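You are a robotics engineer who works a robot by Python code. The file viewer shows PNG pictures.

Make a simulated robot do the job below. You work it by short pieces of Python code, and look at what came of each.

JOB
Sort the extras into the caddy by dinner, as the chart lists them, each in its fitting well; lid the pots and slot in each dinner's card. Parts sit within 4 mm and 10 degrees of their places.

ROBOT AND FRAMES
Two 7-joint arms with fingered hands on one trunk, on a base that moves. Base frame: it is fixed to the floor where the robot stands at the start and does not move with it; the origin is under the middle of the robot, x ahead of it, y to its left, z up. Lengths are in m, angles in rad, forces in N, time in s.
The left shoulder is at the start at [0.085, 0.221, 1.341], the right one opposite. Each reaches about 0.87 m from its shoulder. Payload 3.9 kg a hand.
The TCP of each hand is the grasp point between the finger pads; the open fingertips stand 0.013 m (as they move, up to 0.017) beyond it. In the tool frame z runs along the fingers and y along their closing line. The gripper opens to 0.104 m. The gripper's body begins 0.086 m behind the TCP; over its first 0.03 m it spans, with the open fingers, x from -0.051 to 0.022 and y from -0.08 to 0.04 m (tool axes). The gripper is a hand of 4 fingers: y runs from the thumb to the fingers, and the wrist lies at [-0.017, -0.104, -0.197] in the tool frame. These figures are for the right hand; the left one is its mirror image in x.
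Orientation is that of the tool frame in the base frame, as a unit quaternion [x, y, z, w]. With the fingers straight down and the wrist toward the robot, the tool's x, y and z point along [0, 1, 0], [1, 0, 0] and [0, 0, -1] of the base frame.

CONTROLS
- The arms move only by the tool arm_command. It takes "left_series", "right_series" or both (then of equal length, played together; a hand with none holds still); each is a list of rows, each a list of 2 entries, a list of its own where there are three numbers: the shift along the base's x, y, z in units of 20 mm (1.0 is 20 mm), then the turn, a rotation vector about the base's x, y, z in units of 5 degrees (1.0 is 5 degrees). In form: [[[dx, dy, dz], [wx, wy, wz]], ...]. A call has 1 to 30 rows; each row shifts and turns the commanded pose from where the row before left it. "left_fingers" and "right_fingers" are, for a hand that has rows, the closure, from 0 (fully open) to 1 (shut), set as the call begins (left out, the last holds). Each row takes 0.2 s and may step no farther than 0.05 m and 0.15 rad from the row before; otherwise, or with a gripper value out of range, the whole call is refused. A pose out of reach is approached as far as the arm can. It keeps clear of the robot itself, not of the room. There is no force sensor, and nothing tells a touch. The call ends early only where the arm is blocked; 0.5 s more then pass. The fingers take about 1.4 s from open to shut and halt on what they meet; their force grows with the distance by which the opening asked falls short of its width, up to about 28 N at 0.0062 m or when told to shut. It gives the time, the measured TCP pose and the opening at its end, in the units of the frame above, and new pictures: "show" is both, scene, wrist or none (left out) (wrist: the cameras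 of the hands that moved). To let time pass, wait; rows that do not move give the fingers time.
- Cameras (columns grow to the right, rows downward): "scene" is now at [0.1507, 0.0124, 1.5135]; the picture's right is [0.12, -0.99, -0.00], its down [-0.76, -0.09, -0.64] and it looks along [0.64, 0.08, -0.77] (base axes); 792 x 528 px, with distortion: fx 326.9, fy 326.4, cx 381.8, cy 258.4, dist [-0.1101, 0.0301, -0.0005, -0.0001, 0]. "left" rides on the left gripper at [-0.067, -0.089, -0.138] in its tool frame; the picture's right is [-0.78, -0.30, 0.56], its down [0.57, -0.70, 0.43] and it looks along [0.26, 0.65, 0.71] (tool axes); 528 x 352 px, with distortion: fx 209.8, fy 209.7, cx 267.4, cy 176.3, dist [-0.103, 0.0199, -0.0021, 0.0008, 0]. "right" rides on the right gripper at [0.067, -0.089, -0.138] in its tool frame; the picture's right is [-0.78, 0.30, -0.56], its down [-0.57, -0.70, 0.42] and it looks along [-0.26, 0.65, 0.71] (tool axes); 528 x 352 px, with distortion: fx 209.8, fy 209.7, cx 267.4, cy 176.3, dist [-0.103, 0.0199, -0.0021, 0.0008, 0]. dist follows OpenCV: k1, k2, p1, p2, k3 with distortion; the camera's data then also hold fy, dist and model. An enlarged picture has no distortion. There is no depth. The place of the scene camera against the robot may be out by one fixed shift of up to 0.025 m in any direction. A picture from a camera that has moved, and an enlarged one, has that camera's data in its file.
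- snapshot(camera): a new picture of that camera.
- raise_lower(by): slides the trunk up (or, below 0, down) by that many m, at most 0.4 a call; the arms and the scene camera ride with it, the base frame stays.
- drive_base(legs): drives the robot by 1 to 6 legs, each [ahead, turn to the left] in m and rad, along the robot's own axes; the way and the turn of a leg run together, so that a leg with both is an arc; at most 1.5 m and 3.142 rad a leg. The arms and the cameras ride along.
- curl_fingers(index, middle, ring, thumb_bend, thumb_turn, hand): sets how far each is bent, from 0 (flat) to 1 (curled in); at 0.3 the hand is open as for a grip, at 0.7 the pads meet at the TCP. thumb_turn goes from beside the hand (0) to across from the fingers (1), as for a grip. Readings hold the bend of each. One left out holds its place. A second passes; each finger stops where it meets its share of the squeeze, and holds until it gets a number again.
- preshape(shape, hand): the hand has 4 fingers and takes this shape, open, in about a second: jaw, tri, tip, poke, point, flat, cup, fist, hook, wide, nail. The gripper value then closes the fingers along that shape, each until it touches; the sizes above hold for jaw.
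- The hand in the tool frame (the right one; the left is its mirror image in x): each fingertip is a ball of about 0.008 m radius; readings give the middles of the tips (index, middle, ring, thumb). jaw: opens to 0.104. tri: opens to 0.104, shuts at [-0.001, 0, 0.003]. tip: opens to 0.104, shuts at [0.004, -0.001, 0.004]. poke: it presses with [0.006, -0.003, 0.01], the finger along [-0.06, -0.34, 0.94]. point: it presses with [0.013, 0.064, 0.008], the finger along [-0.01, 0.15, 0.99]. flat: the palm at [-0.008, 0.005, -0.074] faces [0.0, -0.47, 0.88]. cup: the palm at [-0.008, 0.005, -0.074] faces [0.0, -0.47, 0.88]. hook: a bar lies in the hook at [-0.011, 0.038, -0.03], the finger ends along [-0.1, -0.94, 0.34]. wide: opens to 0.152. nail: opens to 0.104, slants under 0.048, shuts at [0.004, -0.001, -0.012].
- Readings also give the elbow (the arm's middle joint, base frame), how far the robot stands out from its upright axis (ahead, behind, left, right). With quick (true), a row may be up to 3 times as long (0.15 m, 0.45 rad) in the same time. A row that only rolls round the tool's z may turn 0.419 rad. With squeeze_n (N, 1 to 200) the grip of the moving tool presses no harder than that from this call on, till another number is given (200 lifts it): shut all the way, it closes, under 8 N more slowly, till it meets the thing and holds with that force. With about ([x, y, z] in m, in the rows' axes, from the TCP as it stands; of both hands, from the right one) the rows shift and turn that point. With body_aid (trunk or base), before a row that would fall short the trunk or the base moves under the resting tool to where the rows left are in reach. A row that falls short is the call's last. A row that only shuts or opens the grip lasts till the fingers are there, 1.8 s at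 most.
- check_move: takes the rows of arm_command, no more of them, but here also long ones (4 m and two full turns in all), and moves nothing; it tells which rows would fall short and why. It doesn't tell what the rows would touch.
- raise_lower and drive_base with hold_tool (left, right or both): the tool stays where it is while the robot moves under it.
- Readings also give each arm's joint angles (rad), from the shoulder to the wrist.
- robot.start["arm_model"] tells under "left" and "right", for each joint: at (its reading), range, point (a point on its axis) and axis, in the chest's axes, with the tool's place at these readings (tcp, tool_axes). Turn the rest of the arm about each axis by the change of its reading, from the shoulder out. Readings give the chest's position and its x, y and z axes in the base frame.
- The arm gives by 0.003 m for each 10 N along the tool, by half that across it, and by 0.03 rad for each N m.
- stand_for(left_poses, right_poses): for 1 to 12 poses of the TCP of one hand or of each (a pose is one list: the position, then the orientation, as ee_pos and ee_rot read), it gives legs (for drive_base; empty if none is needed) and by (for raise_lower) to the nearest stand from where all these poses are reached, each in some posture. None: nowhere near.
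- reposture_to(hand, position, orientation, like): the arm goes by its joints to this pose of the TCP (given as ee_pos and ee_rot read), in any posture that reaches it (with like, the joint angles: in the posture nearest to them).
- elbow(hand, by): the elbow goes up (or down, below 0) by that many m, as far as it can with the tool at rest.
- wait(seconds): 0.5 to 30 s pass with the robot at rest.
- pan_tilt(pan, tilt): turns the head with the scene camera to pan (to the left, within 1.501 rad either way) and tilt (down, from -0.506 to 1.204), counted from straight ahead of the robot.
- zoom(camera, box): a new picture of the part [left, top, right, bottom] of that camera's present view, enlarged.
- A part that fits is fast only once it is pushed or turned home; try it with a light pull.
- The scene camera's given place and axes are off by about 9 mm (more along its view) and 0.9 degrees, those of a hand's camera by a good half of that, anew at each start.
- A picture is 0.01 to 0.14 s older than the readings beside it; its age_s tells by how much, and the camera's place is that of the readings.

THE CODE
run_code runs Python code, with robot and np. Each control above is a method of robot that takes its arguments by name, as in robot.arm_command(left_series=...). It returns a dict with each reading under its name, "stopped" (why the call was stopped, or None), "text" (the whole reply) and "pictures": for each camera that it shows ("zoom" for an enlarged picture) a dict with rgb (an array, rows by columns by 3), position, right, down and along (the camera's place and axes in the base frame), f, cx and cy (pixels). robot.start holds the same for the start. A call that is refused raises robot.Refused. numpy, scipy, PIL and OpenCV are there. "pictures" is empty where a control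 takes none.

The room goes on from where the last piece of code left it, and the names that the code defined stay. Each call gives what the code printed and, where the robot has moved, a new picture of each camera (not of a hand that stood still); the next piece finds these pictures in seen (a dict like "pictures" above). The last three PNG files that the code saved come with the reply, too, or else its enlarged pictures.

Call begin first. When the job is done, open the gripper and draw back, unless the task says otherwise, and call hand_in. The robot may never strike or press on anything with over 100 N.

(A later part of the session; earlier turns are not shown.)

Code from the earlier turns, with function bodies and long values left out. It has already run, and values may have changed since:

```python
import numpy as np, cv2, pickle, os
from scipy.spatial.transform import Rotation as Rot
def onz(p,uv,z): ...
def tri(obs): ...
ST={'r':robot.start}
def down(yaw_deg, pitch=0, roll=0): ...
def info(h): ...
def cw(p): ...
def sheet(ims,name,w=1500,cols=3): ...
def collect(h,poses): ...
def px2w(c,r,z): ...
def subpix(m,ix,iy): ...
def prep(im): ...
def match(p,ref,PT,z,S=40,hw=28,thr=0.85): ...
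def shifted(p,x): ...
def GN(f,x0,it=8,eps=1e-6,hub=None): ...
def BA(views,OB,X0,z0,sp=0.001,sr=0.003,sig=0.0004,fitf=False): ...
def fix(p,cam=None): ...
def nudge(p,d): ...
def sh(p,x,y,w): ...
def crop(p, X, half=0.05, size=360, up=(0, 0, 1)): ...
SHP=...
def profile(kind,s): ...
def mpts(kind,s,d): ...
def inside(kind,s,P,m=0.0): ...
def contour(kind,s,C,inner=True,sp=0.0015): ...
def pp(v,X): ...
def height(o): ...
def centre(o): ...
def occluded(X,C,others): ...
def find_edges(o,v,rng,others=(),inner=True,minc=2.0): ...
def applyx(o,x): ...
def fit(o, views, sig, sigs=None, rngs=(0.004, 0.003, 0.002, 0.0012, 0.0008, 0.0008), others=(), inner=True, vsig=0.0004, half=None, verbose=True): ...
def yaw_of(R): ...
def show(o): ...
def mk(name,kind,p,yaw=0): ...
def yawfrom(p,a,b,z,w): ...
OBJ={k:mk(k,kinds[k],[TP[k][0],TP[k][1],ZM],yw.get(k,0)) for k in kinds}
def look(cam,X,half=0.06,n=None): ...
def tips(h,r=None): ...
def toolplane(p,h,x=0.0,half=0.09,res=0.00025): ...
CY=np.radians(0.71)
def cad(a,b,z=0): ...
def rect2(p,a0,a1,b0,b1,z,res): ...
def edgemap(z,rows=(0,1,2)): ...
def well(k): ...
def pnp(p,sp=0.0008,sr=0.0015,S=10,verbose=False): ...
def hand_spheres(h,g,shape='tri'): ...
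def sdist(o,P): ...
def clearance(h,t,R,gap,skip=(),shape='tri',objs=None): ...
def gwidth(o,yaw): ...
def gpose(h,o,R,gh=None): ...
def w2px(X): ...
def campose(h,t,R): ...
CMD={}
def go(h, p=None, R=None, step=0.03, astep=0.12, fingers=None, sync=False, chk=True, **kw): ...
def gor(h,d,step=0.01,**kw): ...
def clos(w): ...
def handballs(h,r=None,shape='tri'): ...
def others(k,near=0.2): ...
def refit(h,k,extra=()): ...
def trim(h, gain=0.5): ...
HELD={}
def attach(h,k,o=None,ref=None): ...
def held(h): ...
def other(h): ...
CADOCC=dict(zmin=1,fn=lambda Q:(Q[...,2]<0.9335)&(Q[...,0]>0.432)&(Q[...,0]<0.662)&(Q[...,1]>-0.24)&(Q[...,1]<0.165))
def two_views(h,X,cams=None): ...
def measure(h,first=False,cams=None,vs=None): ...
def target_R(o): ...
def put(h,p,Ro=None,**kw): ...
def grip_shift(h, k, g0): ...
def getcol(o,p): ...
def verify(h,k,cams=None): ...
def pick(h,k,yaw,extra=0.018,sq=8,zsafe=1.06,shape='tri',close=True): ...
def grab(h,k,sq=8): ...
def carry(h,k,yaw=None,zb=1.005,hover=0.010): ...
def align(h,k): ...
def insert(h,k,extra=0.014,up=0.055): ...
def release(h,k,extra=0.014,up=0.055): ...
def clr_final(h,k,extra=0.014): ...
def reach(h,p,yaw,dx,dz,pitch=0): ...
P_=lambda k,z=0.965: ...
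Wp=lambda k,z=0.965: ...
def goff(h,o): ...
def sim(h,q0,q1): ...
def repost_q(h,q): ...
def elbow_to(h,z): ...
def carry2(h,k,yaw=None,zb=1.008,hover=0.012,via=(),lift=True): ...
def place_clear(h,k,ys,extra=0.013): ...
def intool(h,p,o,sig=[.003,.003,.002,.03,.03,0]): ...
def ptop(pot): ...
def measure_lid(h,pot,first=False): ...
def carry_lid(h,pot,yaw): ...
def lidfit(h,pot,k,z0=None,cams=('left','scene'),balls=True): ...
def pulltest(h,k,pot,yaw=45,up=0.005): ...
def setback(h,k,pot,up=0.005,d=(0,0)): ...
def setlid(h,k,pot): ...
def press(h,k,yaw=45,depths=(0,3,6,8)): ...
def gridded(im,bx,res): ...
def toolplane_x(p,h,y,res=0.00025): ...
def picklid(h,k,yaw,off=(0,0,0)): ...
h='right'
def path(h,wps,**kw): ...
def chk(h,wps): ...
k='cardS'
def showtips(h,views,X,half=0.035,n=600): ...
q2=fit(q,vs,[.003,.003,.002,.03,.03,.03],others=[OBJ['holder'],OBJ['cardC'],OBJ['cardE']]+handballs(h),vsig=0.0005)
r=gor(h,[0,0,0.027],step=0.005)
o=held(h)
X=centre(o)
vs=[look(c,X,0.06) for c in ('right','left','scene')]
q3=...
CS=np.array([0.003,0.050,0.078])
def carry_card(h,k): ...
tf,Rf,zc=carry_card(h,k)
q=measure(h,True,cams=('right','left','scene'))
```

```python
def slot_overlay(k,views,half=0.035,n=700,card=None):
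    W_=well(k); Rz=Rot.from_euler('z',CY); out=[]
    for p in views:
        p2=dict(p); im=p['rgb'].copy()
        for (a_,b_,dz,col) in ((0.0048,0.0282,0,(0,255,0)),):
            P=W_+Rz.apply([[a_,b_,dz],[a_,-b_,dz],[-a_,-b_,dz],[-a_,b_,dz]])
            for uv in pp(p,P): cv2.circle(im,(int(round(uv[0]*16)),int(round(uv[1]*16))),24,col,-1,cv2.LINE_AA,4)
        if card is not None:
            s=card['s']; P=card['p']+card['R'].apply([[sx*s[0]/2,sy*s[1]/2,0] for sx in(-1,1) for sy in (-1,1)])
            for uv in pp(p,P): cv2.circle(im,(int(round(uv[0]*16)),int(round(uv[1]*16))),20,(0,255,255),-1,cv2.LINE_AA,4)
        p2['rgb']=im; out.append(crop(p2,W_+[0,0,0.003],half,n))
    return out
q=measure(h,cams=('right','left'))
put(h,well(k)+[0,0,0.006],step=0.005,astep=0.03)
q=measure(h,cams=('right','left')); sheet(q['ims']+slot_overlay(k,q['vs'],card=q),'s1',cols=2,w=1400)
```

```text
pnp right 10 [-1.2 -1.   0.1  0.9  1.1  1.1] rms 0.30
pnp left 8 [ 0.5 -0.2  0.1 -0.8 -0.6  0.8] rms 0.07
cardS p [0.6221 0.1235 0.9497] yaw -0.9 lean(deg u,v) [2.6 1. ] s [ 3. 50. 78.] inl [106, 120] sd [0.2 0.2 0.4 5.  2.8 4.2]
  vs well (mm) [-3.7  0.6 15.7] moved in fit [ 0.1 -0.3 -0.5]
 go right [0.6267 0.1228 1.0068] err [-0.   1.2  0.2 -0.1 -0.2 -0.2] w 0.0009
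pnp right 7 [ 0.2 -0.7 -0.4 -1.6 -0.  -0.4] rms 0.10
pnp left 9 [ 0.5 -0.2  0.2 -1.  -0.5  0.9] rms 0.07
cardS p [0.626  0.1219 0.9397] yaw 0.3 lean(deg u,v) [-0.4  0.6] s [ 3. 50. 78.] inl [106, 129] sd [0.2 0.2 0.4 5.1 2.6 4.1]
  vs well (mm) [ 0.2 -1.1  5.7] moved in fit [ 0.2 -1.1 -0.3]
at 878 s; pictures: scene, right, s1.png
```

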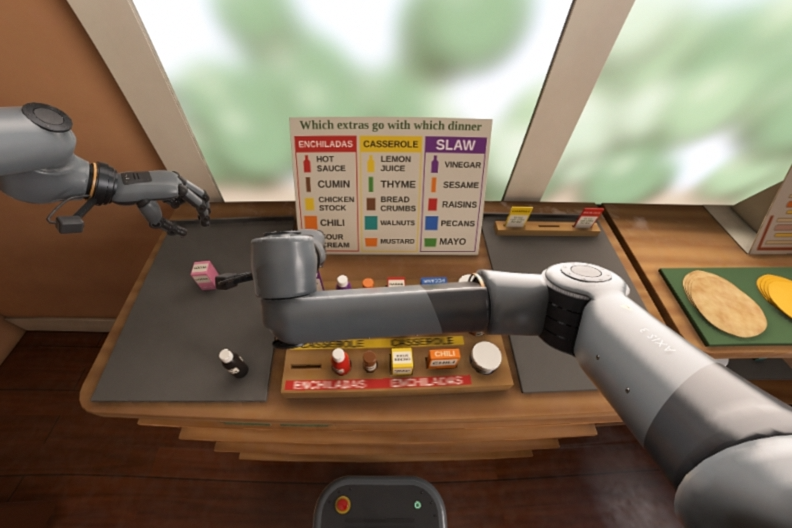

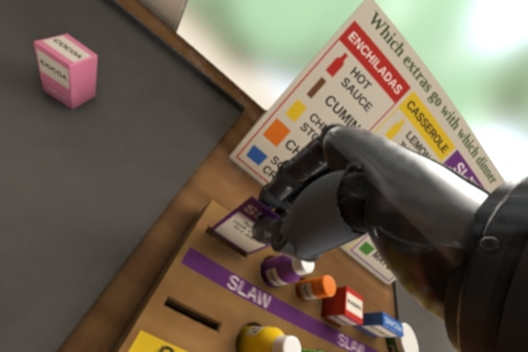

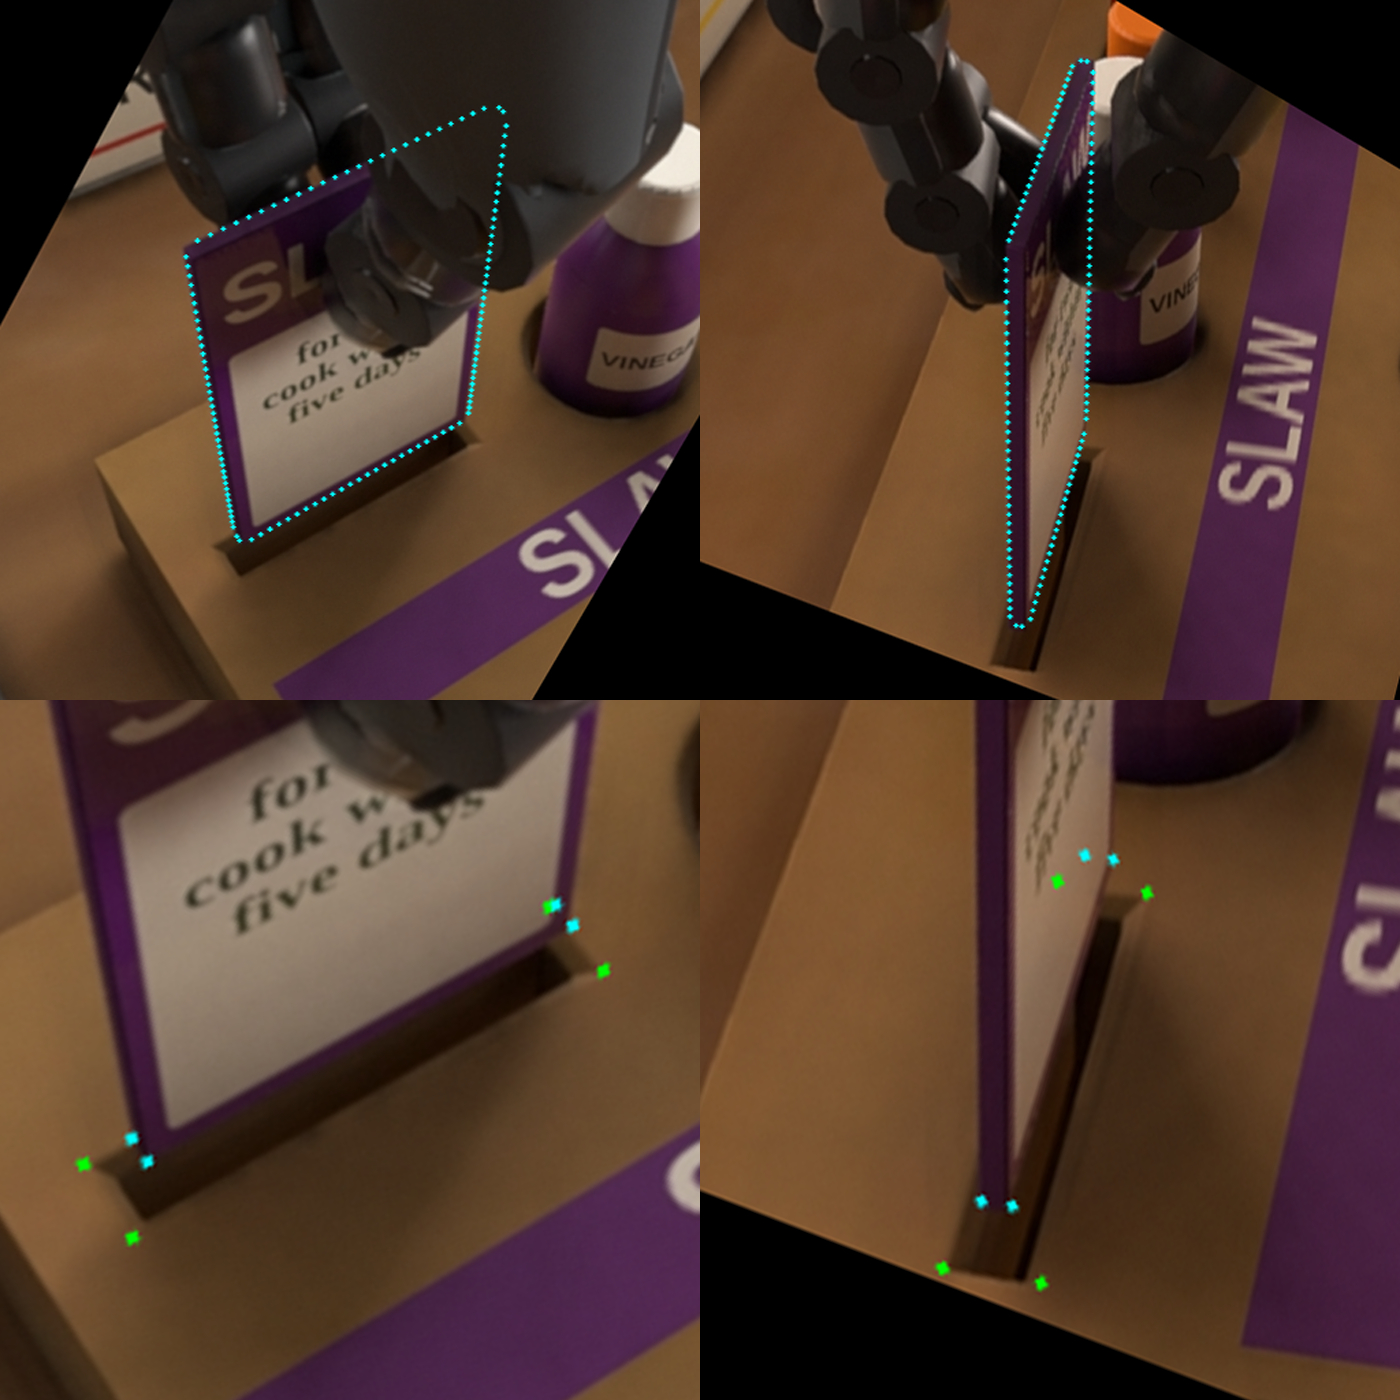

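```python
def card_in(h,k):
    W_=well(k); put(h,W_+[0,0,0.0025],step=0.003,astep=0.03); q=measure(h,cams=('right','left')); e=q['p']-W_
    assert abs(e[0])<0.0013 and abs(e[1])<0.0015, e
    o=held(h); Ro=target_R(o); put(h,W_+[0.4*e[0],0.4*e[1],0.001],Ro,step=0.003); gor(h,[0,0,-0.005],step=0.0015); gor(h,[0,0,-0.006],step=0.002)
    o=held(h); OBJ[k]=o; vs=two_views(h,centre(o),('right','left'))
    q=fit(o,vs,[.002,.002,.004,.03,.03,.03],others=others(k)+handballs(h)+[CADOCC],vsig=0.0002,rngs=(.004,.003,.002,.0015,.001)); print('  mid check',np.round((q['p']-o['p'])*1000,1),'vs well',np.round((q['p']-W_)*1000,1))
    return q,vs
q,vs=card_in(h,k); sheet(q['ims']+slot_overlay(k,vs),'s1',cols=2,w=1400); info(h)
```

```text
go right [0.627  0.1232 1.0036] err [ 0.1  0.   2.2 -0.3 -0.  -0.2] w 0.0009
pnp right 6 [-0.3 -0.4 -0.6 -1.7  0.3 -0.5] rms 0.13
pnp left 8 [ 0.5 -0.2  0.2 -0.8 -0.5  0.9] rms 0.07
cardS p [0.6254 0.1227 0.9365] yaw 0.8 lean(deg u,v) [ 0.1 -0. ] s [ 3. 50. 78.] inl [94, 120] sd [0.2 0.2 0.4 5.2 2.7 4.1]
  vs well (mm) [-0.4 -0.3  2.5] moved in fit [-0.4 -0.3 -0. ]
 go right [0.6271 0.1234 1.0021] err [ 0.2  0.6  1.1 -0.3  0.1 -0. ] w 0.0009
 go right [0.6271 0.1234 0.9971] err [ 0.6  0.6  2.8 -0.3  0.1 -0. ] w 0.0009
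 go right [0.6271 0.1234 0.9911] err [-0.9  0.3  2.  -0.3  0.1 -0. ] w 0.0009
pnp right 6 [ 0.9  1.  -0.4 -1.  -0.5  0.3] rms 0.11
pnp left 9 [ 0.5 -0.1  0.2 -1.  -0.5  0.9] rms 0.07
cardS p [0.6262 0.1229 0.925 ] yaw 1.0 lean(deg u,v) [-0.2  0.3] s [ 3. 50. 78.] inl [74, 91] sd [0.3 0.3 0.5 6.3 4.7 4.6]
  mid check [0.6 0.1 1. ] vs well [ 0.4 -0.  -9. ]
right t 881.4 pos [0.6261 0.1237 0.9931] yaw 3.3 z [ 0.0658  0.0052 -0.9978] w 0.0009 q [1.04, 0.295, -1.381, 1.751, 0.333, -1.525, 1.587] elb [0.5869, -0.3086, 1.1702]
at 881 s; pictures: scene, right, s1.png
```

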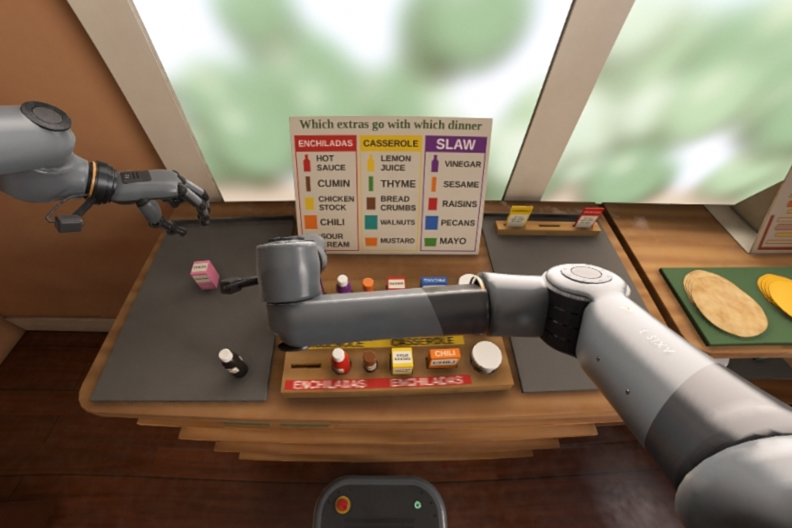

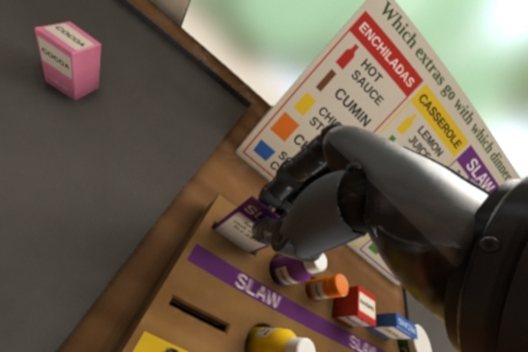

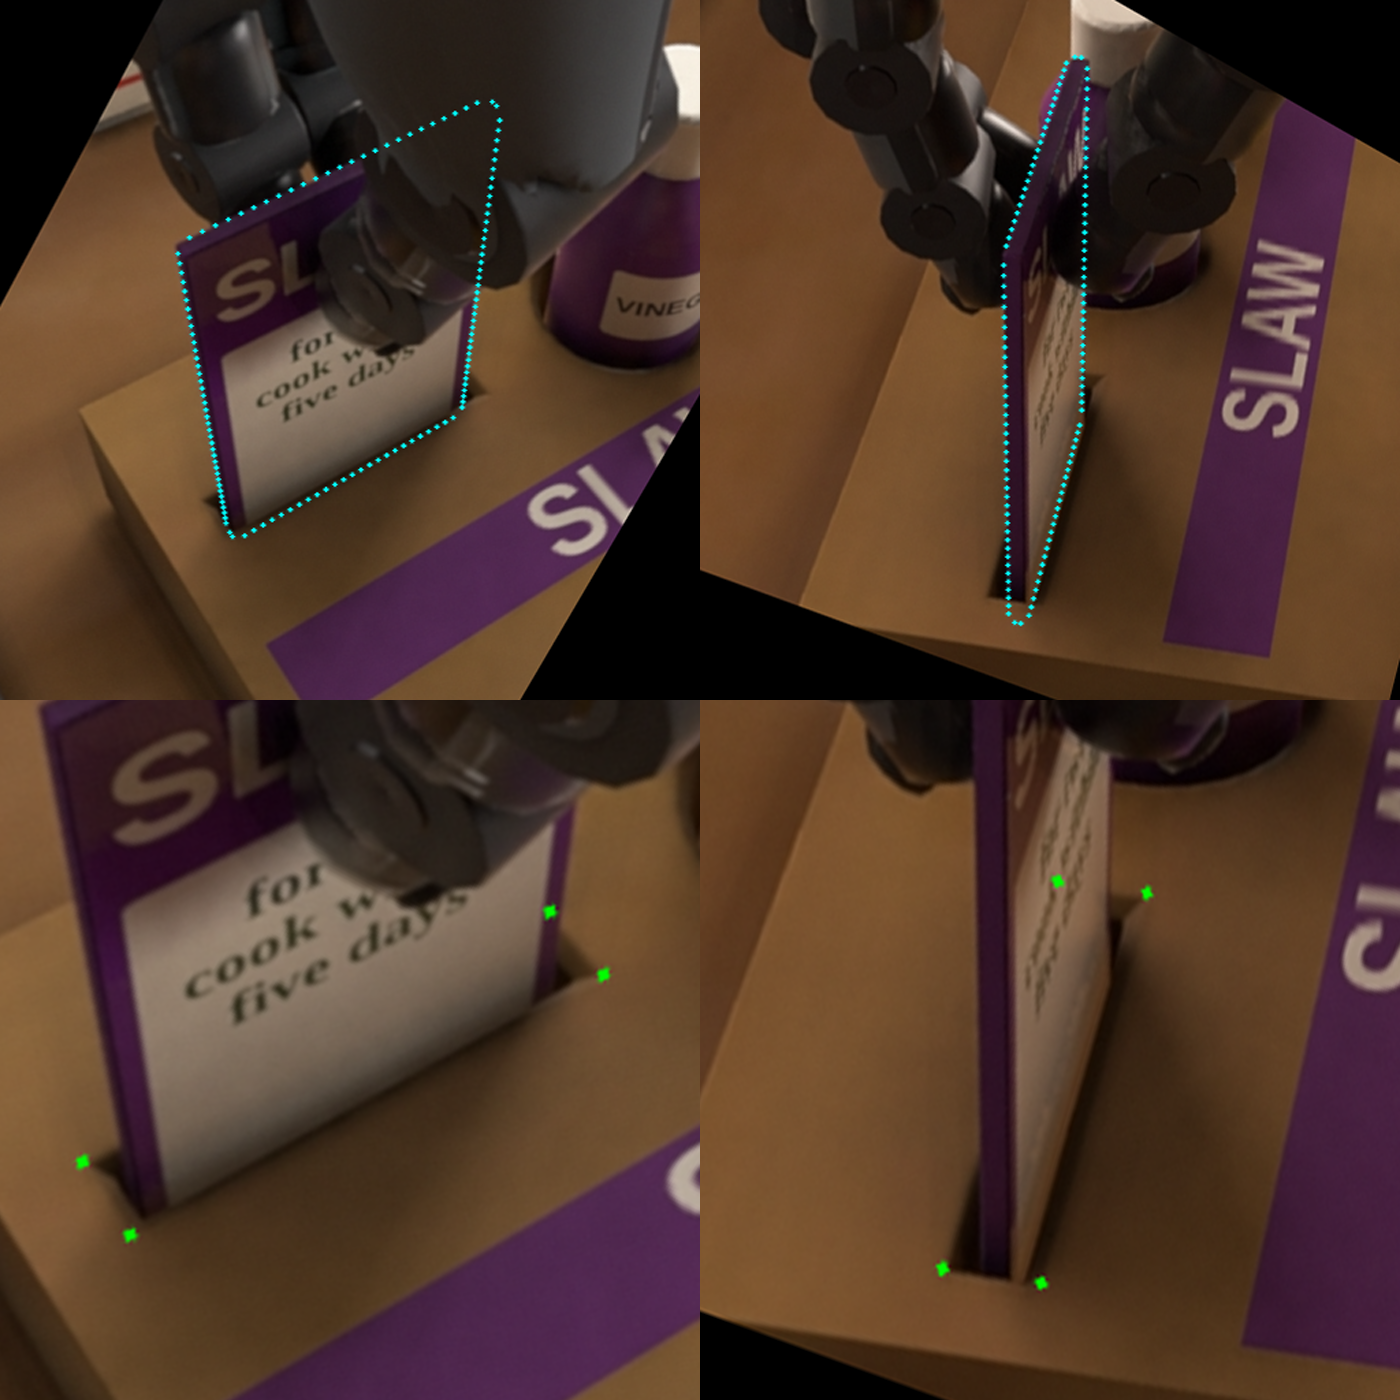

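```python
def card_chk(h,k):
    o=held(h); OBJ[k]=o; vs=two_views(h,centre(o),('right','left'))
    q=fit(o,vs,[.002,.002,.004,.03,.03,.03],others=others(k)+handballs(h)+[CADOCC],vsig=0.0002,rngs=(.004,.003,.002,.0015,.001)); print('  check',np.round((q['p']-o['p'])*1000,1),'vs well',np.round((q['p']-well(k))*1000,1)); return q
def card_home(h,k):
    gor(h,[0,0,-0.008],step=0.003); q=card_chk(h,k); d=(q['p']-well(k))[2]
    assert d<-0.0145,d
    gor(h,[0,0,-0.0243-d],step=0.002); q=card_chk(h,k)
    go(h,fingers=clos(0.020)); HELD.pop(h); OBJ[k]=q; gor(h,[0,0,0.012],step=0.004); gor(h,[0,0,0.04],step=0.01); trim(h)
    vs=two_views(h,centre(q),('right','left'))
    q2=fit(q,vs,[.002,.002,.004,.05,.03,.03],others=others(k)+handballs(h)+[CADOCC],vsig=0.0002,rngs=(.004,.003,.002,.0015,.001)); OBJ[k]=q2
    print('  FINAL vs well',np.round((q2['p']-well(k))*1000,1)); return q['ims']+q2['ims']
ims=card_home(h,k); sheet(ims,'s1',cols=2,w=1400); info(h)
```

```text
go right [0.6271 0.1234 0.9831] err [-0.2  1.2  0.7 -0.3  0.1 -0. ] w 0.0009
pnp right 6 [ 0.1 -0.9 -0.8 -1.8  0.1  0.1] rms 0.12
pnp left 8 [ 0.5 -0.1  0.2 -0.8 -0.5  0.8] rms 0.08
cardS p [0.6258 0.1224 0.9165] yaw 0.9 lean(deg u,v) [-0.4  0.4] s [ 3. 50. 78.] inl [62, 81] sd [0.3 0.3 0.6 7.9 6.1 6. ]
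  check [ 0.1 -0.4  0.5] vs well [ -0.   -0.5 -17.5]
 go right [0.6271 0.1234 0.9764] err [-0.1  0.8  1.9 -0.3  0.1 -0. ] w 0.001
pnp right 6 [ 0.8 -0.8 -0.9 -1.6 -0.3  0.2] rms 0.12
pnp left 9 [ 0.5 -0.1  0.2 -1.  -0.5  0.9] rms 0.07
cardS p [0.6262 0.1231 0.9113] yaw 0.6 lean(deg u,v) [-0.4  0.1] s [ 3. 50. 78.] inl [55, 78] sd [0.3 0.3 0.5 8.6 7.2 6.5]
  check [0.6 0.2 2.1] vs well [  0.4   0.1 -22.7]
 go right [0.6271 0.1234 0.9764] err [ 0.9 -0.4  0.7 -0.3  0.1 -0. ] w 0.0202
 go right [0.6271 0.1234 0.9884] err [-0.6  1.2  0.3 -0.3  0.1 -0. ] w 0.0202
 go right [0.6271 0.1234 1.0284] err [-0.   1.   1.8 -0.3  0.1 -0. ] w 0.0202
pnp right 7 [-0.4  0.4 -1.  -0.3  0.5 -0.8] rms 0.10
pnp left 9 [ 0.5 -0.2  0.2 -0.8 -0.6  1. ] rms 0.07
cardS p [0.6265 0.1233 0.9112] yaw 1.5 lean(deg u,v) [2.4 0.1] s [ 3. 50. 78.] inl [73, 96] sd [0.3 0.3 0.7 8.7 7.4 4.3]
  FINAL vs well [  0.7   0.3 -22.8]
right t 887.2 pos [0.627  0.1244 1.0302] yaw 3.3 z [ 0.0658  0.0052 -0.9978] w 0.0202 q [1.07, 0.304, -1.319, 1.805, 0.375, -1.592, 1.555] elb [0.5946, -0.307, 1.1807]
at 887 s; pictures: scene, right, s1.png
```

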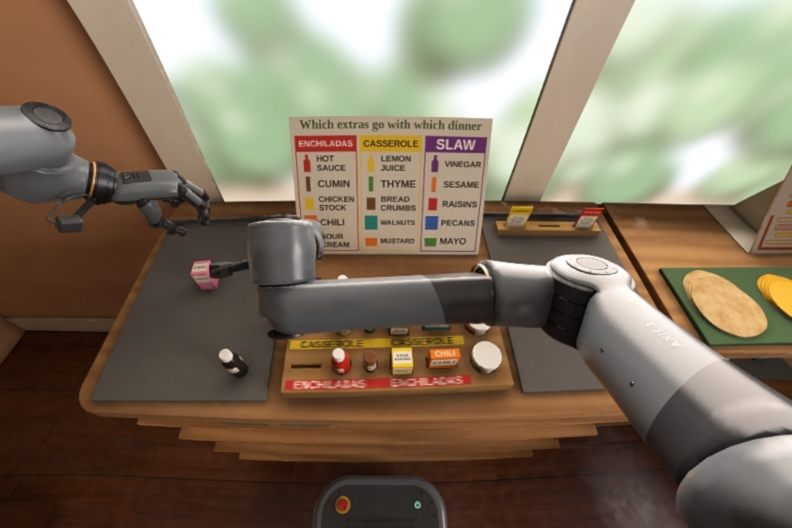

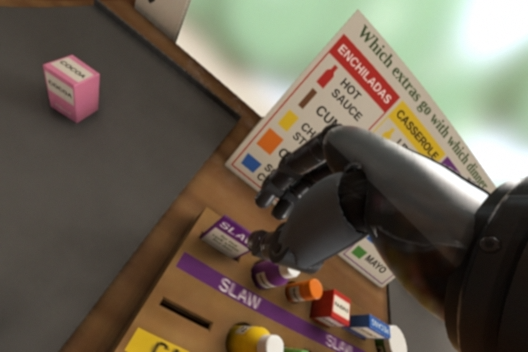

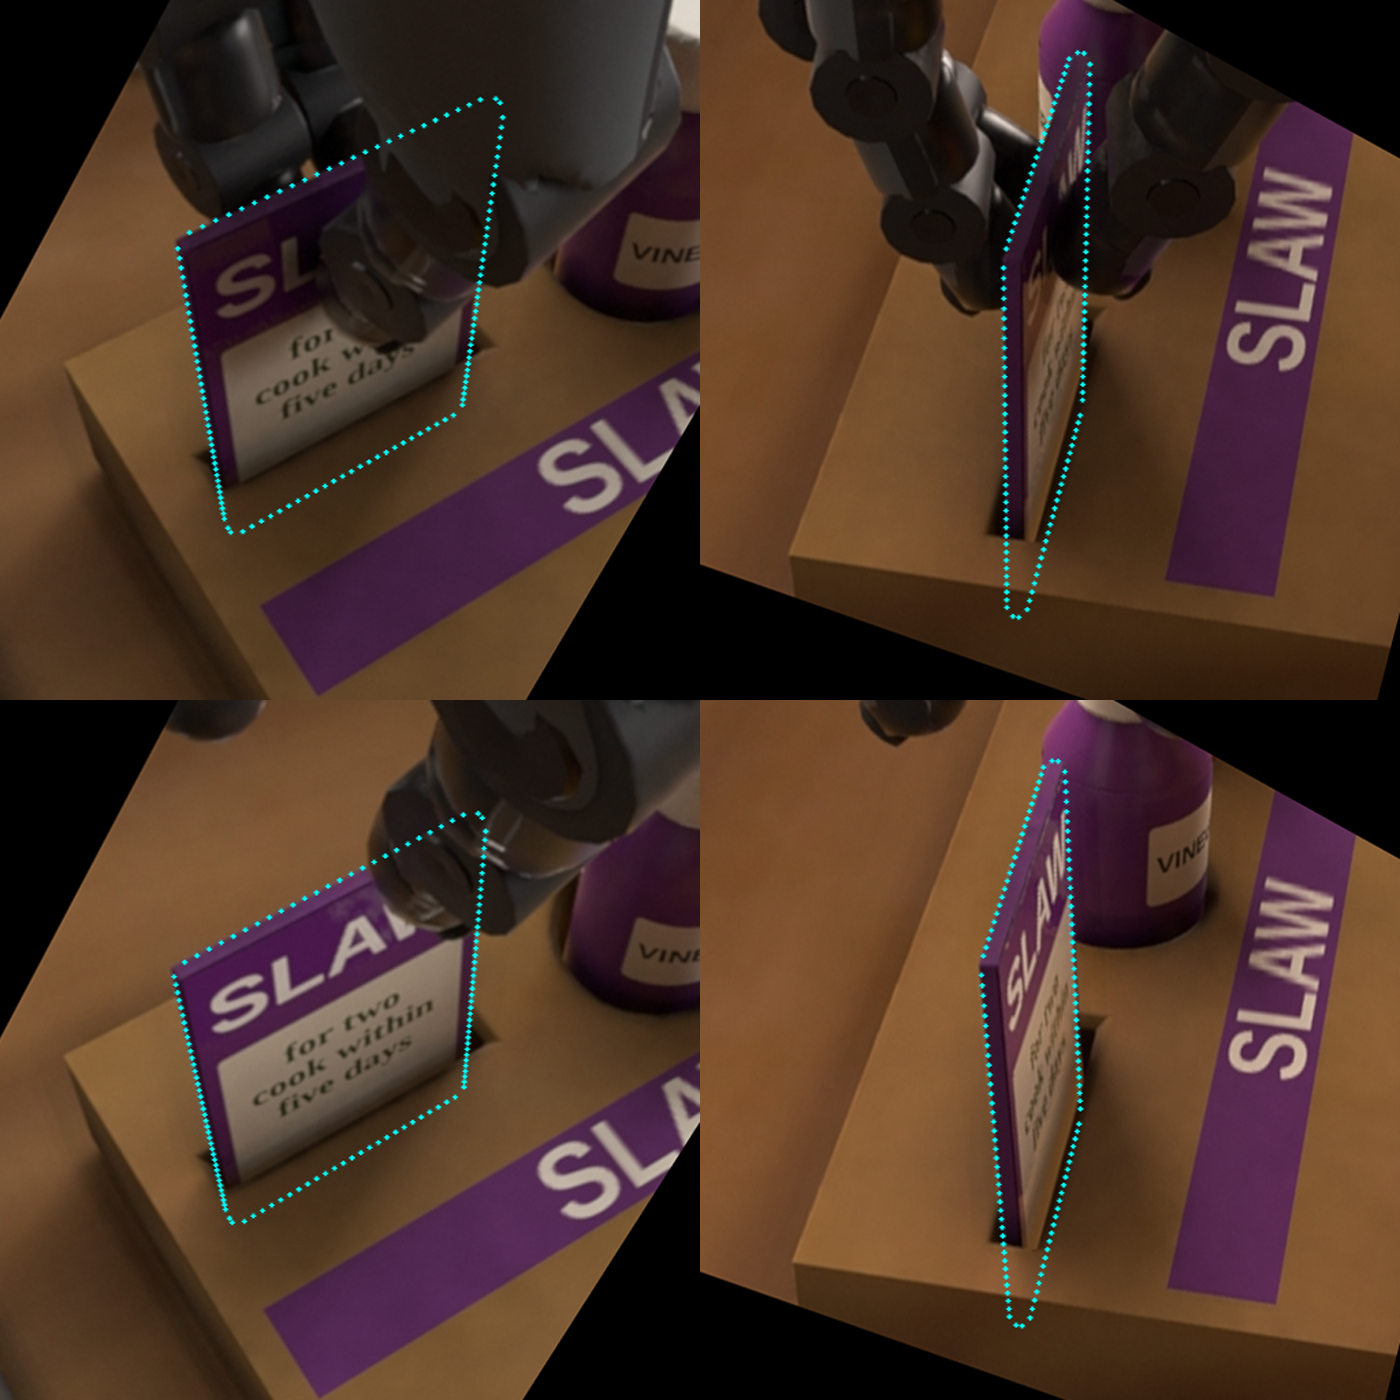

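```python
S_=cw(seen['scene']); R_=cw(seen['right'])
print('TL',tri([(S_,(289,117)),(R_,(360,10))]),'BL',tri([(S_,(299,254)),(R_,(226,166))]))
TL=tri([(S_,(289,117)),(R_,(360,10))])[0]
print('TR',onz(S_,(492,119),TL[2]),'BR',onz(S_,(480,253),0.905))
path(h,[([0.62,0.124,1.07],None,0.02),([0.61,-0.05,1.07],down(0),0.03),([0.62,-0.30,1.07],down(-1),0.03)]); info(h)
```

```text
TL (array([0.8883, 0.1667, 1.1622]), [2.3, 2.3]) BL (array([0.7397, 0.1709, 0.9146]), [3.8, 3.8])
TR [ 0.8708 -0.2397  1.1622] BR [ 0.7363 -0.2445  0.905 ]
 path right 18 rows -> [ 0.62 -0.3   1.07] err [-0.6  0.4 -1.   0.3 -0.2  0.3] w 0.0204 t 891.3
right t 891.3 pos [ 0.6194 -0.2996  1.069 ] yaw -0.7 z [ 0.0035  0.0053 -1.    ] w 0.0204 q [0.379, 1.681, -0.66, 2.37, 0.831, -0.913, 1.154] elb [0.442, -0.6243, 1.3345]
at 891 s; pictures: scene, right
```

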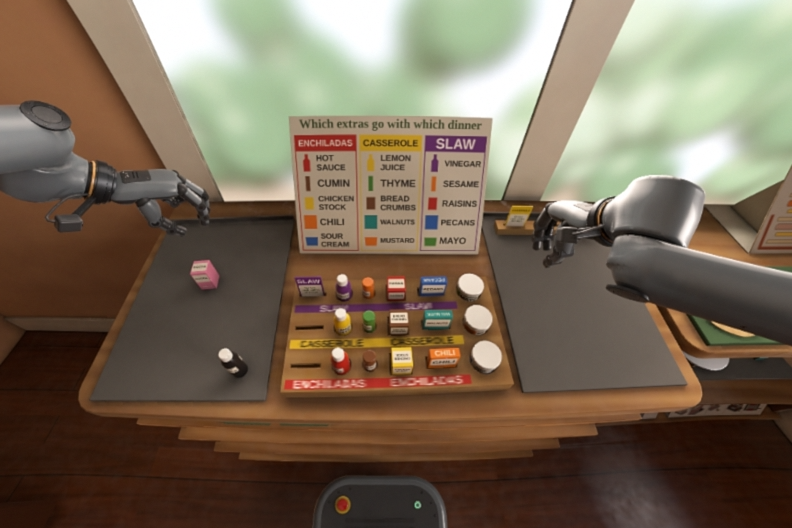

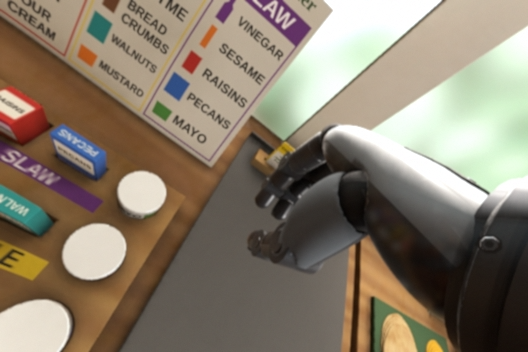

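```python
def card_others(k): return [OBJ['holder']]+[OBJ[j] for j in ('cardC','cardE') if j!=k]
def card_approach(h,k):
    o=OBJ[k]; Rg=down(-1.0,2.0); g=gpose(h,o,Rg,0.0645)
    go(h,[0.745,g[1],1.045],Rg,fingers=clos(0.028)); trim(h); info(h)
    X=centre(o)+[0,0,0.01]; vs=[look('right',X,0.055),look('scene',X,0.055)]
    go(h,[g[0],g[1],1.03],Rg,step=0.02); trim(h); vs.append(look('right',X,0.055))
    q=fit(o,vs,[.003,.003,.001,.01,.01,.02],others=card_others(k)+handballs(h),vsig=0.0004); print(' shift',np.round((q['p']-o['p'])*1000,1)); assert np.linalg.norm(q['p']-o['p'])<0.005
    OBJ[k]=q; g=gpose(h,q,Rg,0.0645)
    go(h,g+[0,0,0.028],Rg,step=0.012); trim(h,0.4); go(h,g,Rg,step=0.007); trim(h,0.3); go(h,fingers=clos(0.014)); info(h)
    X=g-[0,0,0.01]; vs=[look(c,X,0.05) for c in ('right','left','scene')]
    q2=fit(q,vs,[.003,.003,.001,.01,.01,.01],others=card_others(k)+handballs(h),vsig=0.0003)
    t=tips(h); print('tips mid',(t[0]+t[1])/4+t[3]/2,'card at grip',q2['p']+q2['R'].apply([0,0,0.0645]))
    return q,q2,showtips(h,vs,X)+q2['ims']
k='cardC'; elbow_to(h,1.18)
q,q2,ims=card_approach(h,k); sheet(ims,'s1',cols=3,w=1500)
```

```text
right t 892.6 pos [ 0.6198 -0.2994  1.0685] yaw -0.8 z [-0.0005  0.0072 -1.    ] w 0.0204 q [0.066, 1.154, -0.209, 2.335, 0.716, -1.297, 0.815] elb [0.424, -0.6055, 1.1868]
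 go right [ 0.745  -0.3493  1.045 ] err [ 0.8  0.5  1.6 -0.6 -0.2 -0.2] w 0.0279
right t 894.1 pos [ 0.7458 -0.3488  1.0466] yaw -1.2 z [ 0.0385 -0.0108 -0.9992] w 0.0279 q [0.422, 1.021, -0.41, 1.826, 0.735, -1.155, 0.607] elb [0.4971, -0.5566, 1.1782]
 go right [ 0.8254 -0.3493  1.03  ] err [-1.4  0.4  0.8 -0.1  0.3 -0.1] w 0.0279
cardC p [ 0.8235 -0.3478  0.9097] yaw -0.9 lean(deg u,v) [ 0.2 -0.1] s [ 3. 50. 78.] inl [73, 111, 83] sd [0.6 0.4 0.6 5.2 8.  6.4]
 shift [-0.7  1.9  0.7]
 go right [ 0.8247 -0.3474  1.0058] err [ 1.3 -1.   0.7 -0.  -0.2 -0.1] w 0.0279
 go right [ 0.8247 -0.3474  0.9778] err [ 0.9  0.3 -0.5 -0.  -0.2 -0.1] w 0.0279
 go right [ 0.825  -0.3473  0.9776] err [ 0.6  0.1 -0.1 -0.  -0.1 -0.1] w 0.0151
right t 899.8 pos [ 0.8255 -0.3471  0.9775] yaw -1.1 z [ 0.0384 -0.0008 -0.9993] w 0.0151 q [0.628, 0.799, -0.562, 1.368, 0.686, -0.972, 0.482] elb [0.5418, -0.4907, 1.1594]
cardC p [ 0.824  -0.3497  0.9088] yaw -0.8 lean(deg u,v) [ 0.1 -0.1] s [ 3. 50. 78.] inl [60, 11, 75] sd [0.5 0.4 0.6 5.9 7.9 6.9]
tips mid [ 0.8248 -0.3481  0.9741] card at grip [ 0.8241 -0.3498  0.9733]
at 900 s; pictures: scene, right, s1.png
```

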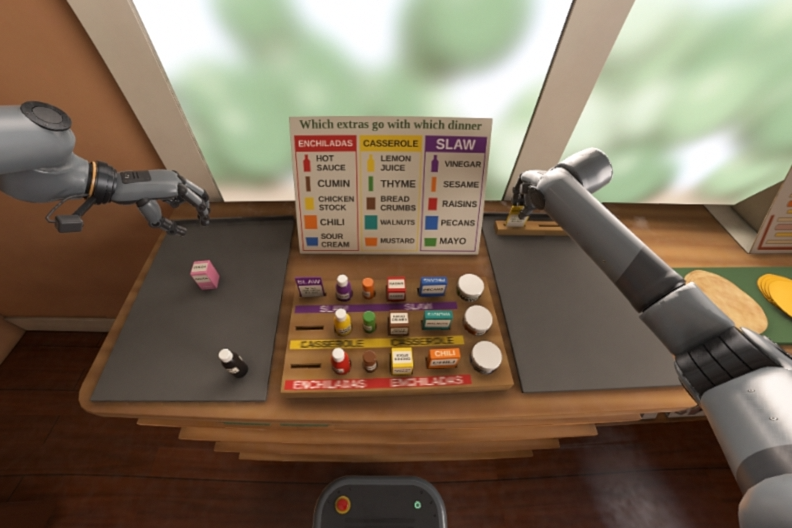

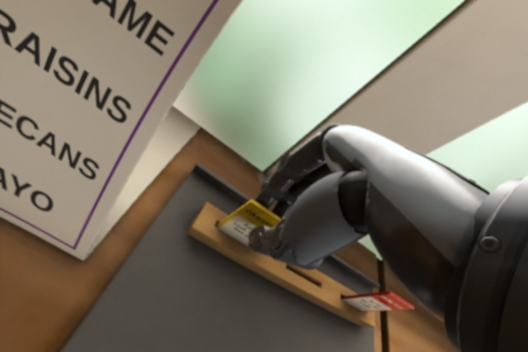

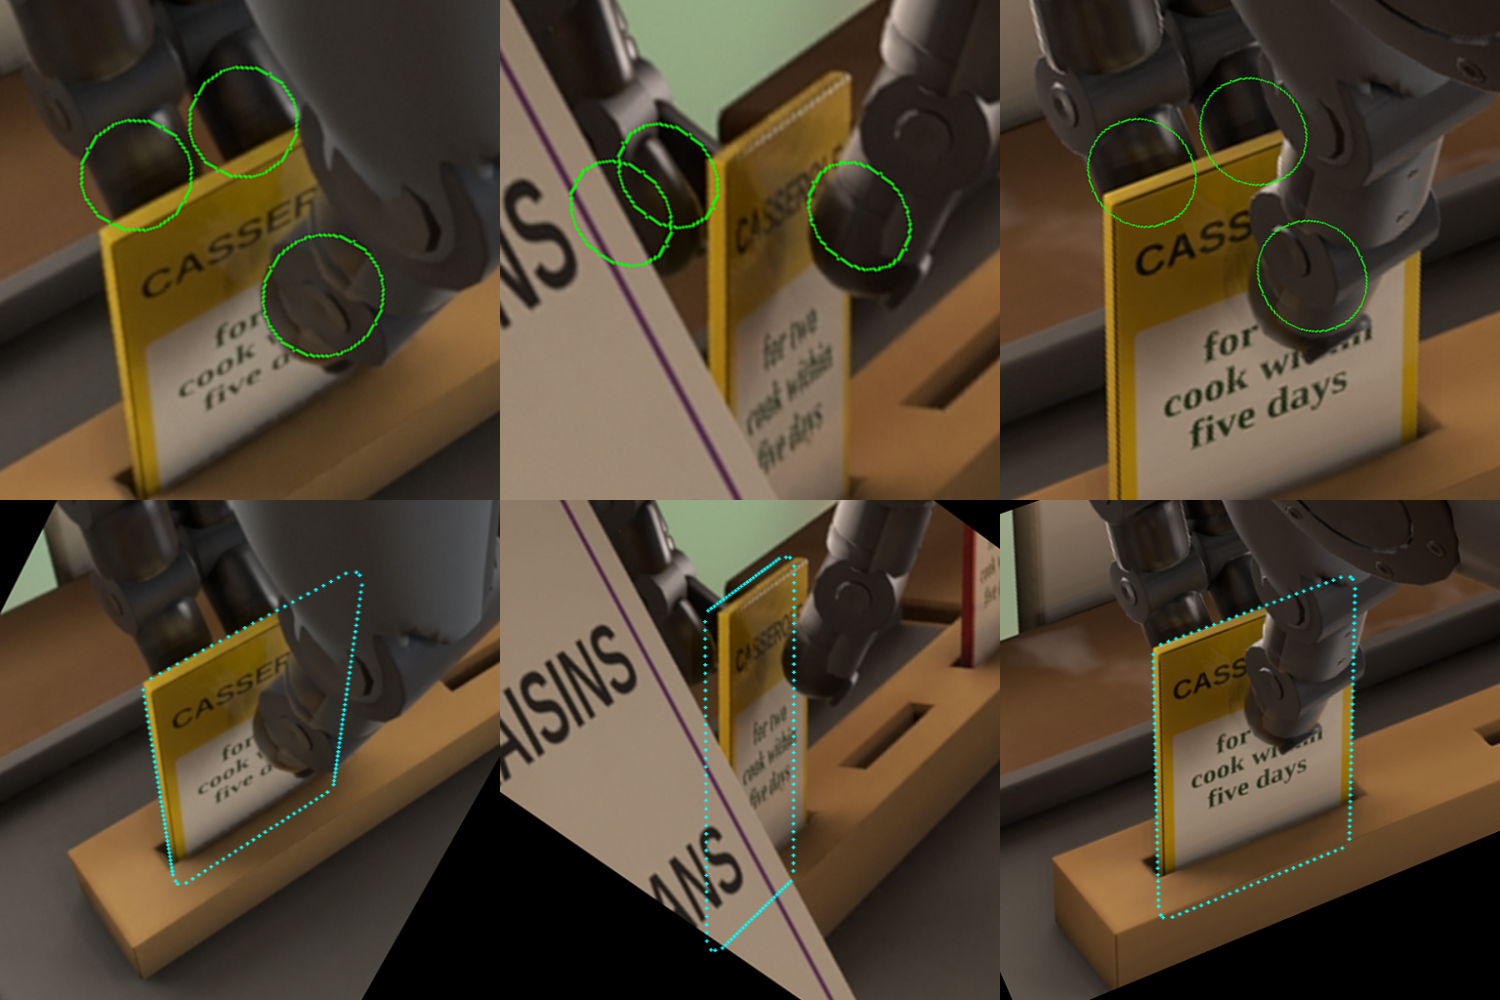

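```python
def card_grab(h,k,q,du):
    gor(h,[du,0,0],step=0.002)
    r=go(h,fingers=clos(0.008),squeeze_n=5); r=go(h,fingers=1.0,squeeze_n=5); r=go(h); print(r[h+'_fingertips'])
    OBJ[k]=q; attach(h,k); X=centre(q)+[0,0,0.015]; ims=[crop(look(c,X,0.06),X,0.045,500) for c in ('right','left','scene')]
    r=gor(h,[0,0,0.008],step=0.002); r=gor(h,[0,0,0.027],step=0.005); print(r[h+'_fingertips'])
    o=held(h); OBJ[k]=o; X=centre(o); vs=[look(c,X,0.06) for c in ('right','scene')]
    q3=fit(o,vs,[.002,.002,.002,.03,.04,.03],others=card_others(k)+handballs(h),vsig=0.0005,rngs=(.005,.004,.003,.002,.0012,.0008)); OBJ[k]=q3; attach(h,k)
    return ims+q3['ims']+[crop(look('left',X,0.06),X,0.05,500)]
ims=card_grab(h,k,q,-0.0017); sheet(ims,'s1',cols=3,w=1500)
```

```text
go right [ 0.8233 -0.3473  0.9776] err [ 1.4 -1.9 -0.  -0.  -0.1 -0.1] w 0.0146
 go right [ 0.8233 -0.3473  0.9776] err [ 1.6 -2.   0.1 -0.  -0.1 -0.1] w 0.0094
 go right [ 0.8233 -0.3473  0.9776] err [ 1.5 -2.  -0.1 -0.  -0.1 -0.1] w 0.0
 go right [ 0.8233 -0.3473  0.9776] err [ 1.6 -1.9  0.2 -0.  -0.1 -0.1] w 0.0
[[0.0066, 0.0066, 0.0043], [-0.0113, 0.0059, 0.0042], [-0.0302, -0.0069, -0.0612], [-0.0006, -0.0082, 0.0023]]
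 go right [ 0.8233 -0.3473  0.9856] err [-0.1 -0.6 -0.7 -0.  -0.1 -0.1] w 0.0
 go right [ 0.8233 -0.3473  1.0126] err [ 0.  -0.7 -0.5 -0.  -0.1 -0.1] w 0.0
[[0.0071, 0.0071, 0.004], [-0.0113, 0.0059, 0.0042], [-0.0299, -0.0055, -0.0619], [-0.0006, -0.0082, 0.0023]]
cardC p [ 0.821  -0.3468  0.9442] yaw -2.4 lean(deg u,v) [ 0.8 -2.2] s [ 3. 50. 78.] inl [110, 139] sd [0.8 0.5 1.  3.8 4.4 6.8]
at 905 s; pictures: scene, right, s1.png
```

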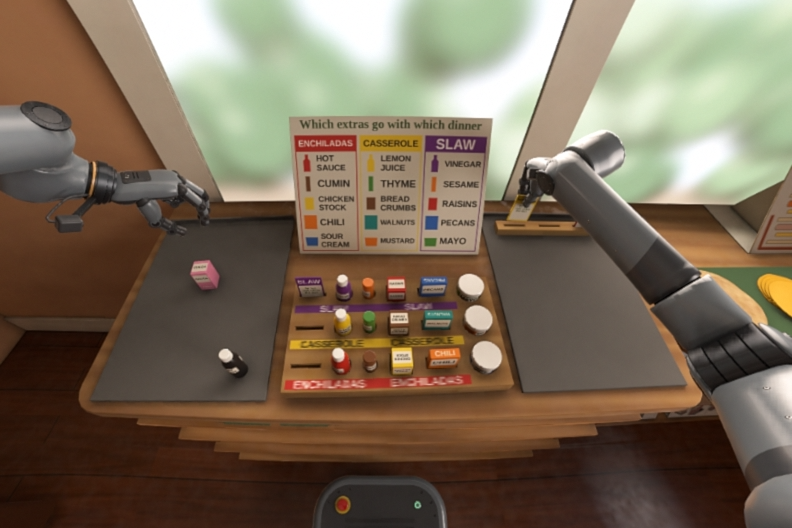

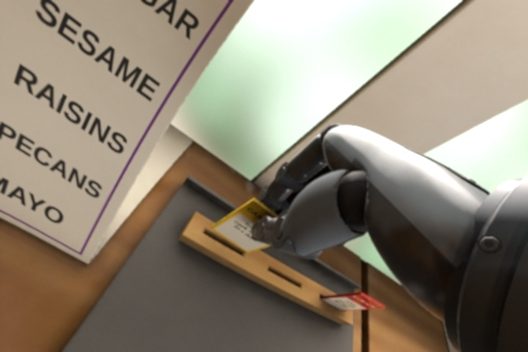

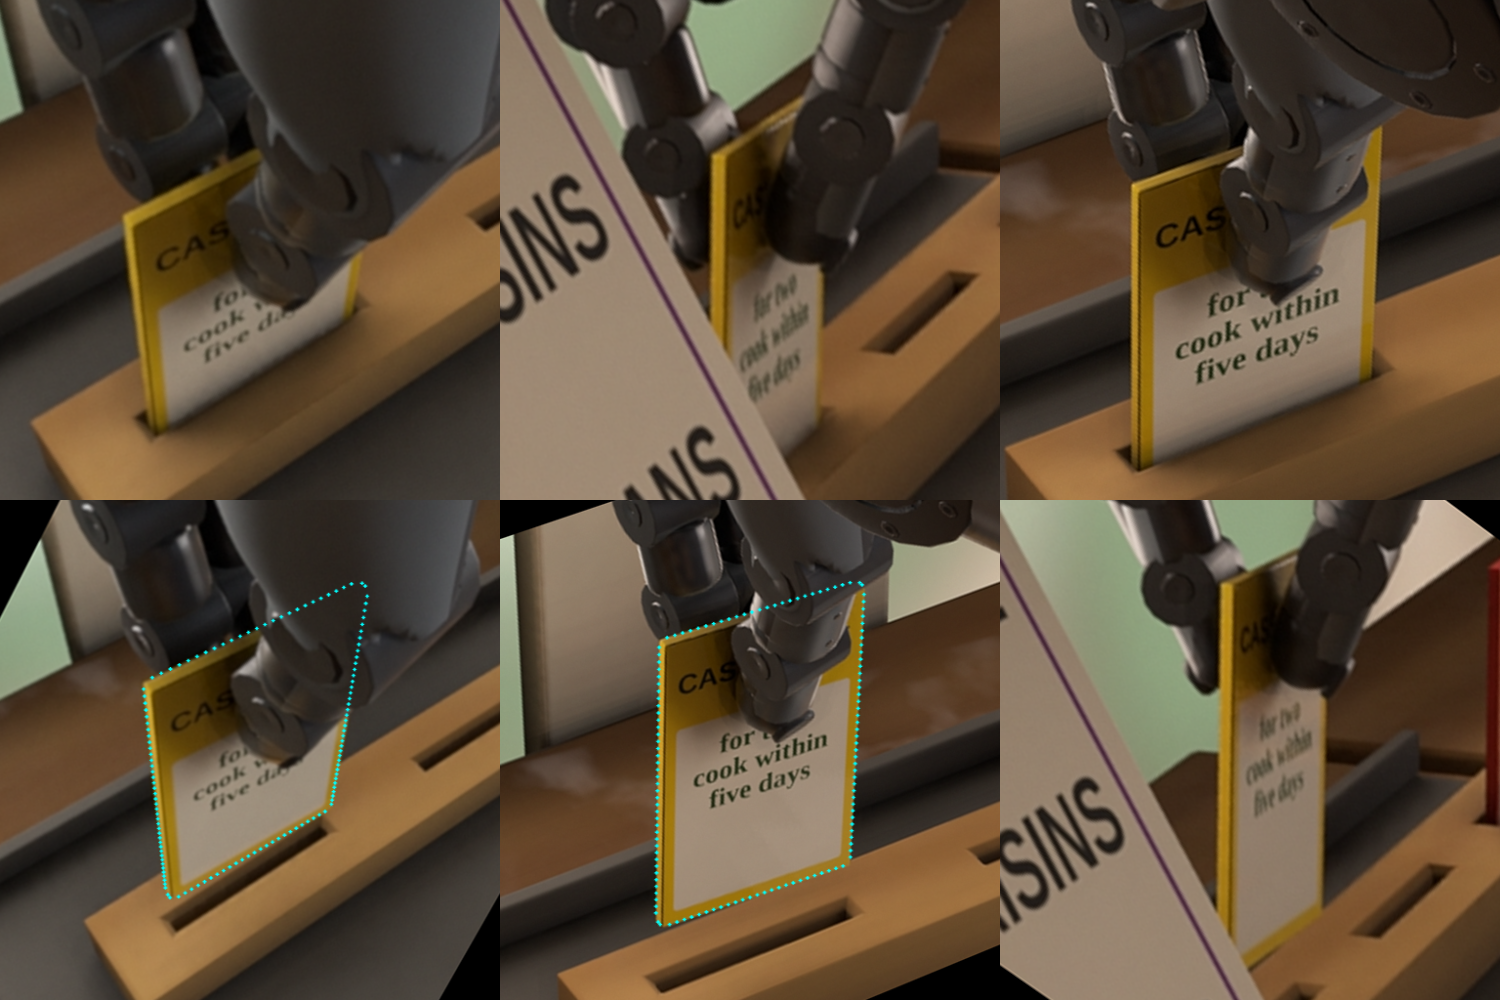

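```python
go('left',[0.63,0.33,1.08],down(-55,10),step=0.03); info('left')
def card_cross(h,k,tf,Rf,zc):
    print('clr',clearance(h,tf-[0,0,0.024],Rf,0.022,skip=[k]))
    p=look(h,centre(held(h)),0.06); o=held(h); q=fit(o,[p],[.001,.001,.001,.03,.03,.02],others=handballs(h),vsig=0.0002); assert q['inl'][0]>70
    if ST['r'][h+'_elbow'][2]<1.18: elbow_to(h,1.20)
    path(h,[([0.60,-0.05,zc],Rf,0.03)]); info(h)
    if ST['r'][h+'_elbow'][2]<1.17: elbow_to(h,1.20)
    path(h,[([tf[0],tf[1],zc],Rf,0.03)]); info(h)
    assert ST['r'][h+'_elbow'][2]>1.14
    path(h,[(tf+[0,0,0.014],Rf,0.015)]); info(h); OBJ[k]=held(h)
    q=measure(h,True,cams=('right','left')); return q
tf,Rf,zc=carry_card(h,k)
print(chk(h,[([0.60,-0.05,zc],Rf),([tf[0],tf[1],zc],Rf),(tf+[0,0,-0.024],Rf)]))
q=card_cross(h,k,tf,Rf,zc); sheet(q['ims']+slot_overlay(k,q['vs'],card=q),'s1',cols=2,w=1200)
```

```text
go left [0.63 0.33 1.08] err [-1.1  1.7  1.8  0.   0.   0.1] w 0.0259
left t 906.3 pos [0.6289 0.3317 1.0818] yaw -54.9 z [ 0.0994 -0.1416 -0.9849] w 0.0259 q [1.824, 1.861, -2.089, 1.957, 2.538, -0.651, -1.108] elb [0.2187, 0.3521, 1.41]
tf [0.553  0.1242 1.0024] tool z [ 0.0522 -0.0359 -0.998 ]
 path right 14 rows -> [ 0.6    -0.25    1.0824] err [-0.6 -0.6 -1.2 -0.   0.1 -0.1] w 0.0 t 909.6
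right t 909.6 pos [ 0.5994 -0.2506  1.0812] yaw 2.1 z [ 0.0502 -0.0365 -0.9981] w 0.0 q [0.126, 1.147, -0.333, 2.464, 0.579, -1.37, 0.909] elb [0.4349, -0.5974, 1.1856]
every row is in reach
clr (np.float64(0.027420098260145215), 'lemon')
cardC p [ 0.5989 -0.2505  1.0144] yaw 1.1 lean(deg u,v) [ 1.2 -1.2] s [ 3. 50. 78.] inl [113] sd [0.5 0.3 0.8 5.4 5.3 8.4]
 path right 7 rows -> [ 0.6    -0.05    1.0824] err [-0.8 -0.8 -0.5  0.1 -0.1 -0.2] w 0.0 t 911.6
right t 911.6 pos [ 0.5992 -0.0508  1.0819] yaw 2.0 z [ 0.0533 -0.0341 -0.998 ] w 0.0 q [0.66, 0.648, -0.941, 2.304, 0.286, -1.772, 1.208] elb [0.5461, -0.4449, 1.1351]
right t 912.6 pos [ 0.5996 -0.0504  1.0821] yaw 2.0 z [ 0.0533 -0.0341 -0.998 ] w 0.0 q [0.888, 0.845, -1.117, 2.347, 0.469, -1.662, 1.433] elb [0.5795, -0.4686, 1.2035]
 path right 7 rows -> [0.553  0.1242 1.0824] err [-0.7 -0.1  0.6 -0.1  0.   0.2] w 0.0 t 914.4
right t 914.4 pos [0.5523 0.1242 1.083 ] yaw 2.4 z [ 0.0515 -0.0379 -0.9979] w 0.0 q [1.112, 0.264, -1.286, 2.023, 0.45, -1.887, 1.635] elb [0.5963, -0.2907, 1.1908]
 path right 5 rows -> [0.553  0.1242 1.0164] err [ 1.7  0.  -0.6  0.   0.2  0.4] w 0.0 t 915.8
right t 915.8 pos [0.5547 0.1243 1.0158] yaw 2.6 z [ 0.0491 -0.0348 -0.9982] w 0.0 q [1.049, 0.274, -1.419, 1.948, 0.354, -1.758, 1.686] elb [0.5863, -0.3016, 1.173]
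pnp right 10 [ 0.9  0.5 -0.5 -0.7 -0.5 -1.1] rms 0.08
pnp left 16 [ 1.2 -1.6 -0.   2.  -1.3 -0.7] rms 0.10
cardC p [0.5503 0.1219 0.9486] yaw 0.3 lean(deg u,v) [ 2.7 -0.2] s [ 3. 50. 78.] inl [97, 130] sd [0.2 0.2 0.4 6.  2.5 4.5]
  vs well (mm) [-1.5 -0.2 14.6] moved in fit [-1.5 -0.2  0.6]
at 916 s; pictures: scene, right, left, s1.png
```

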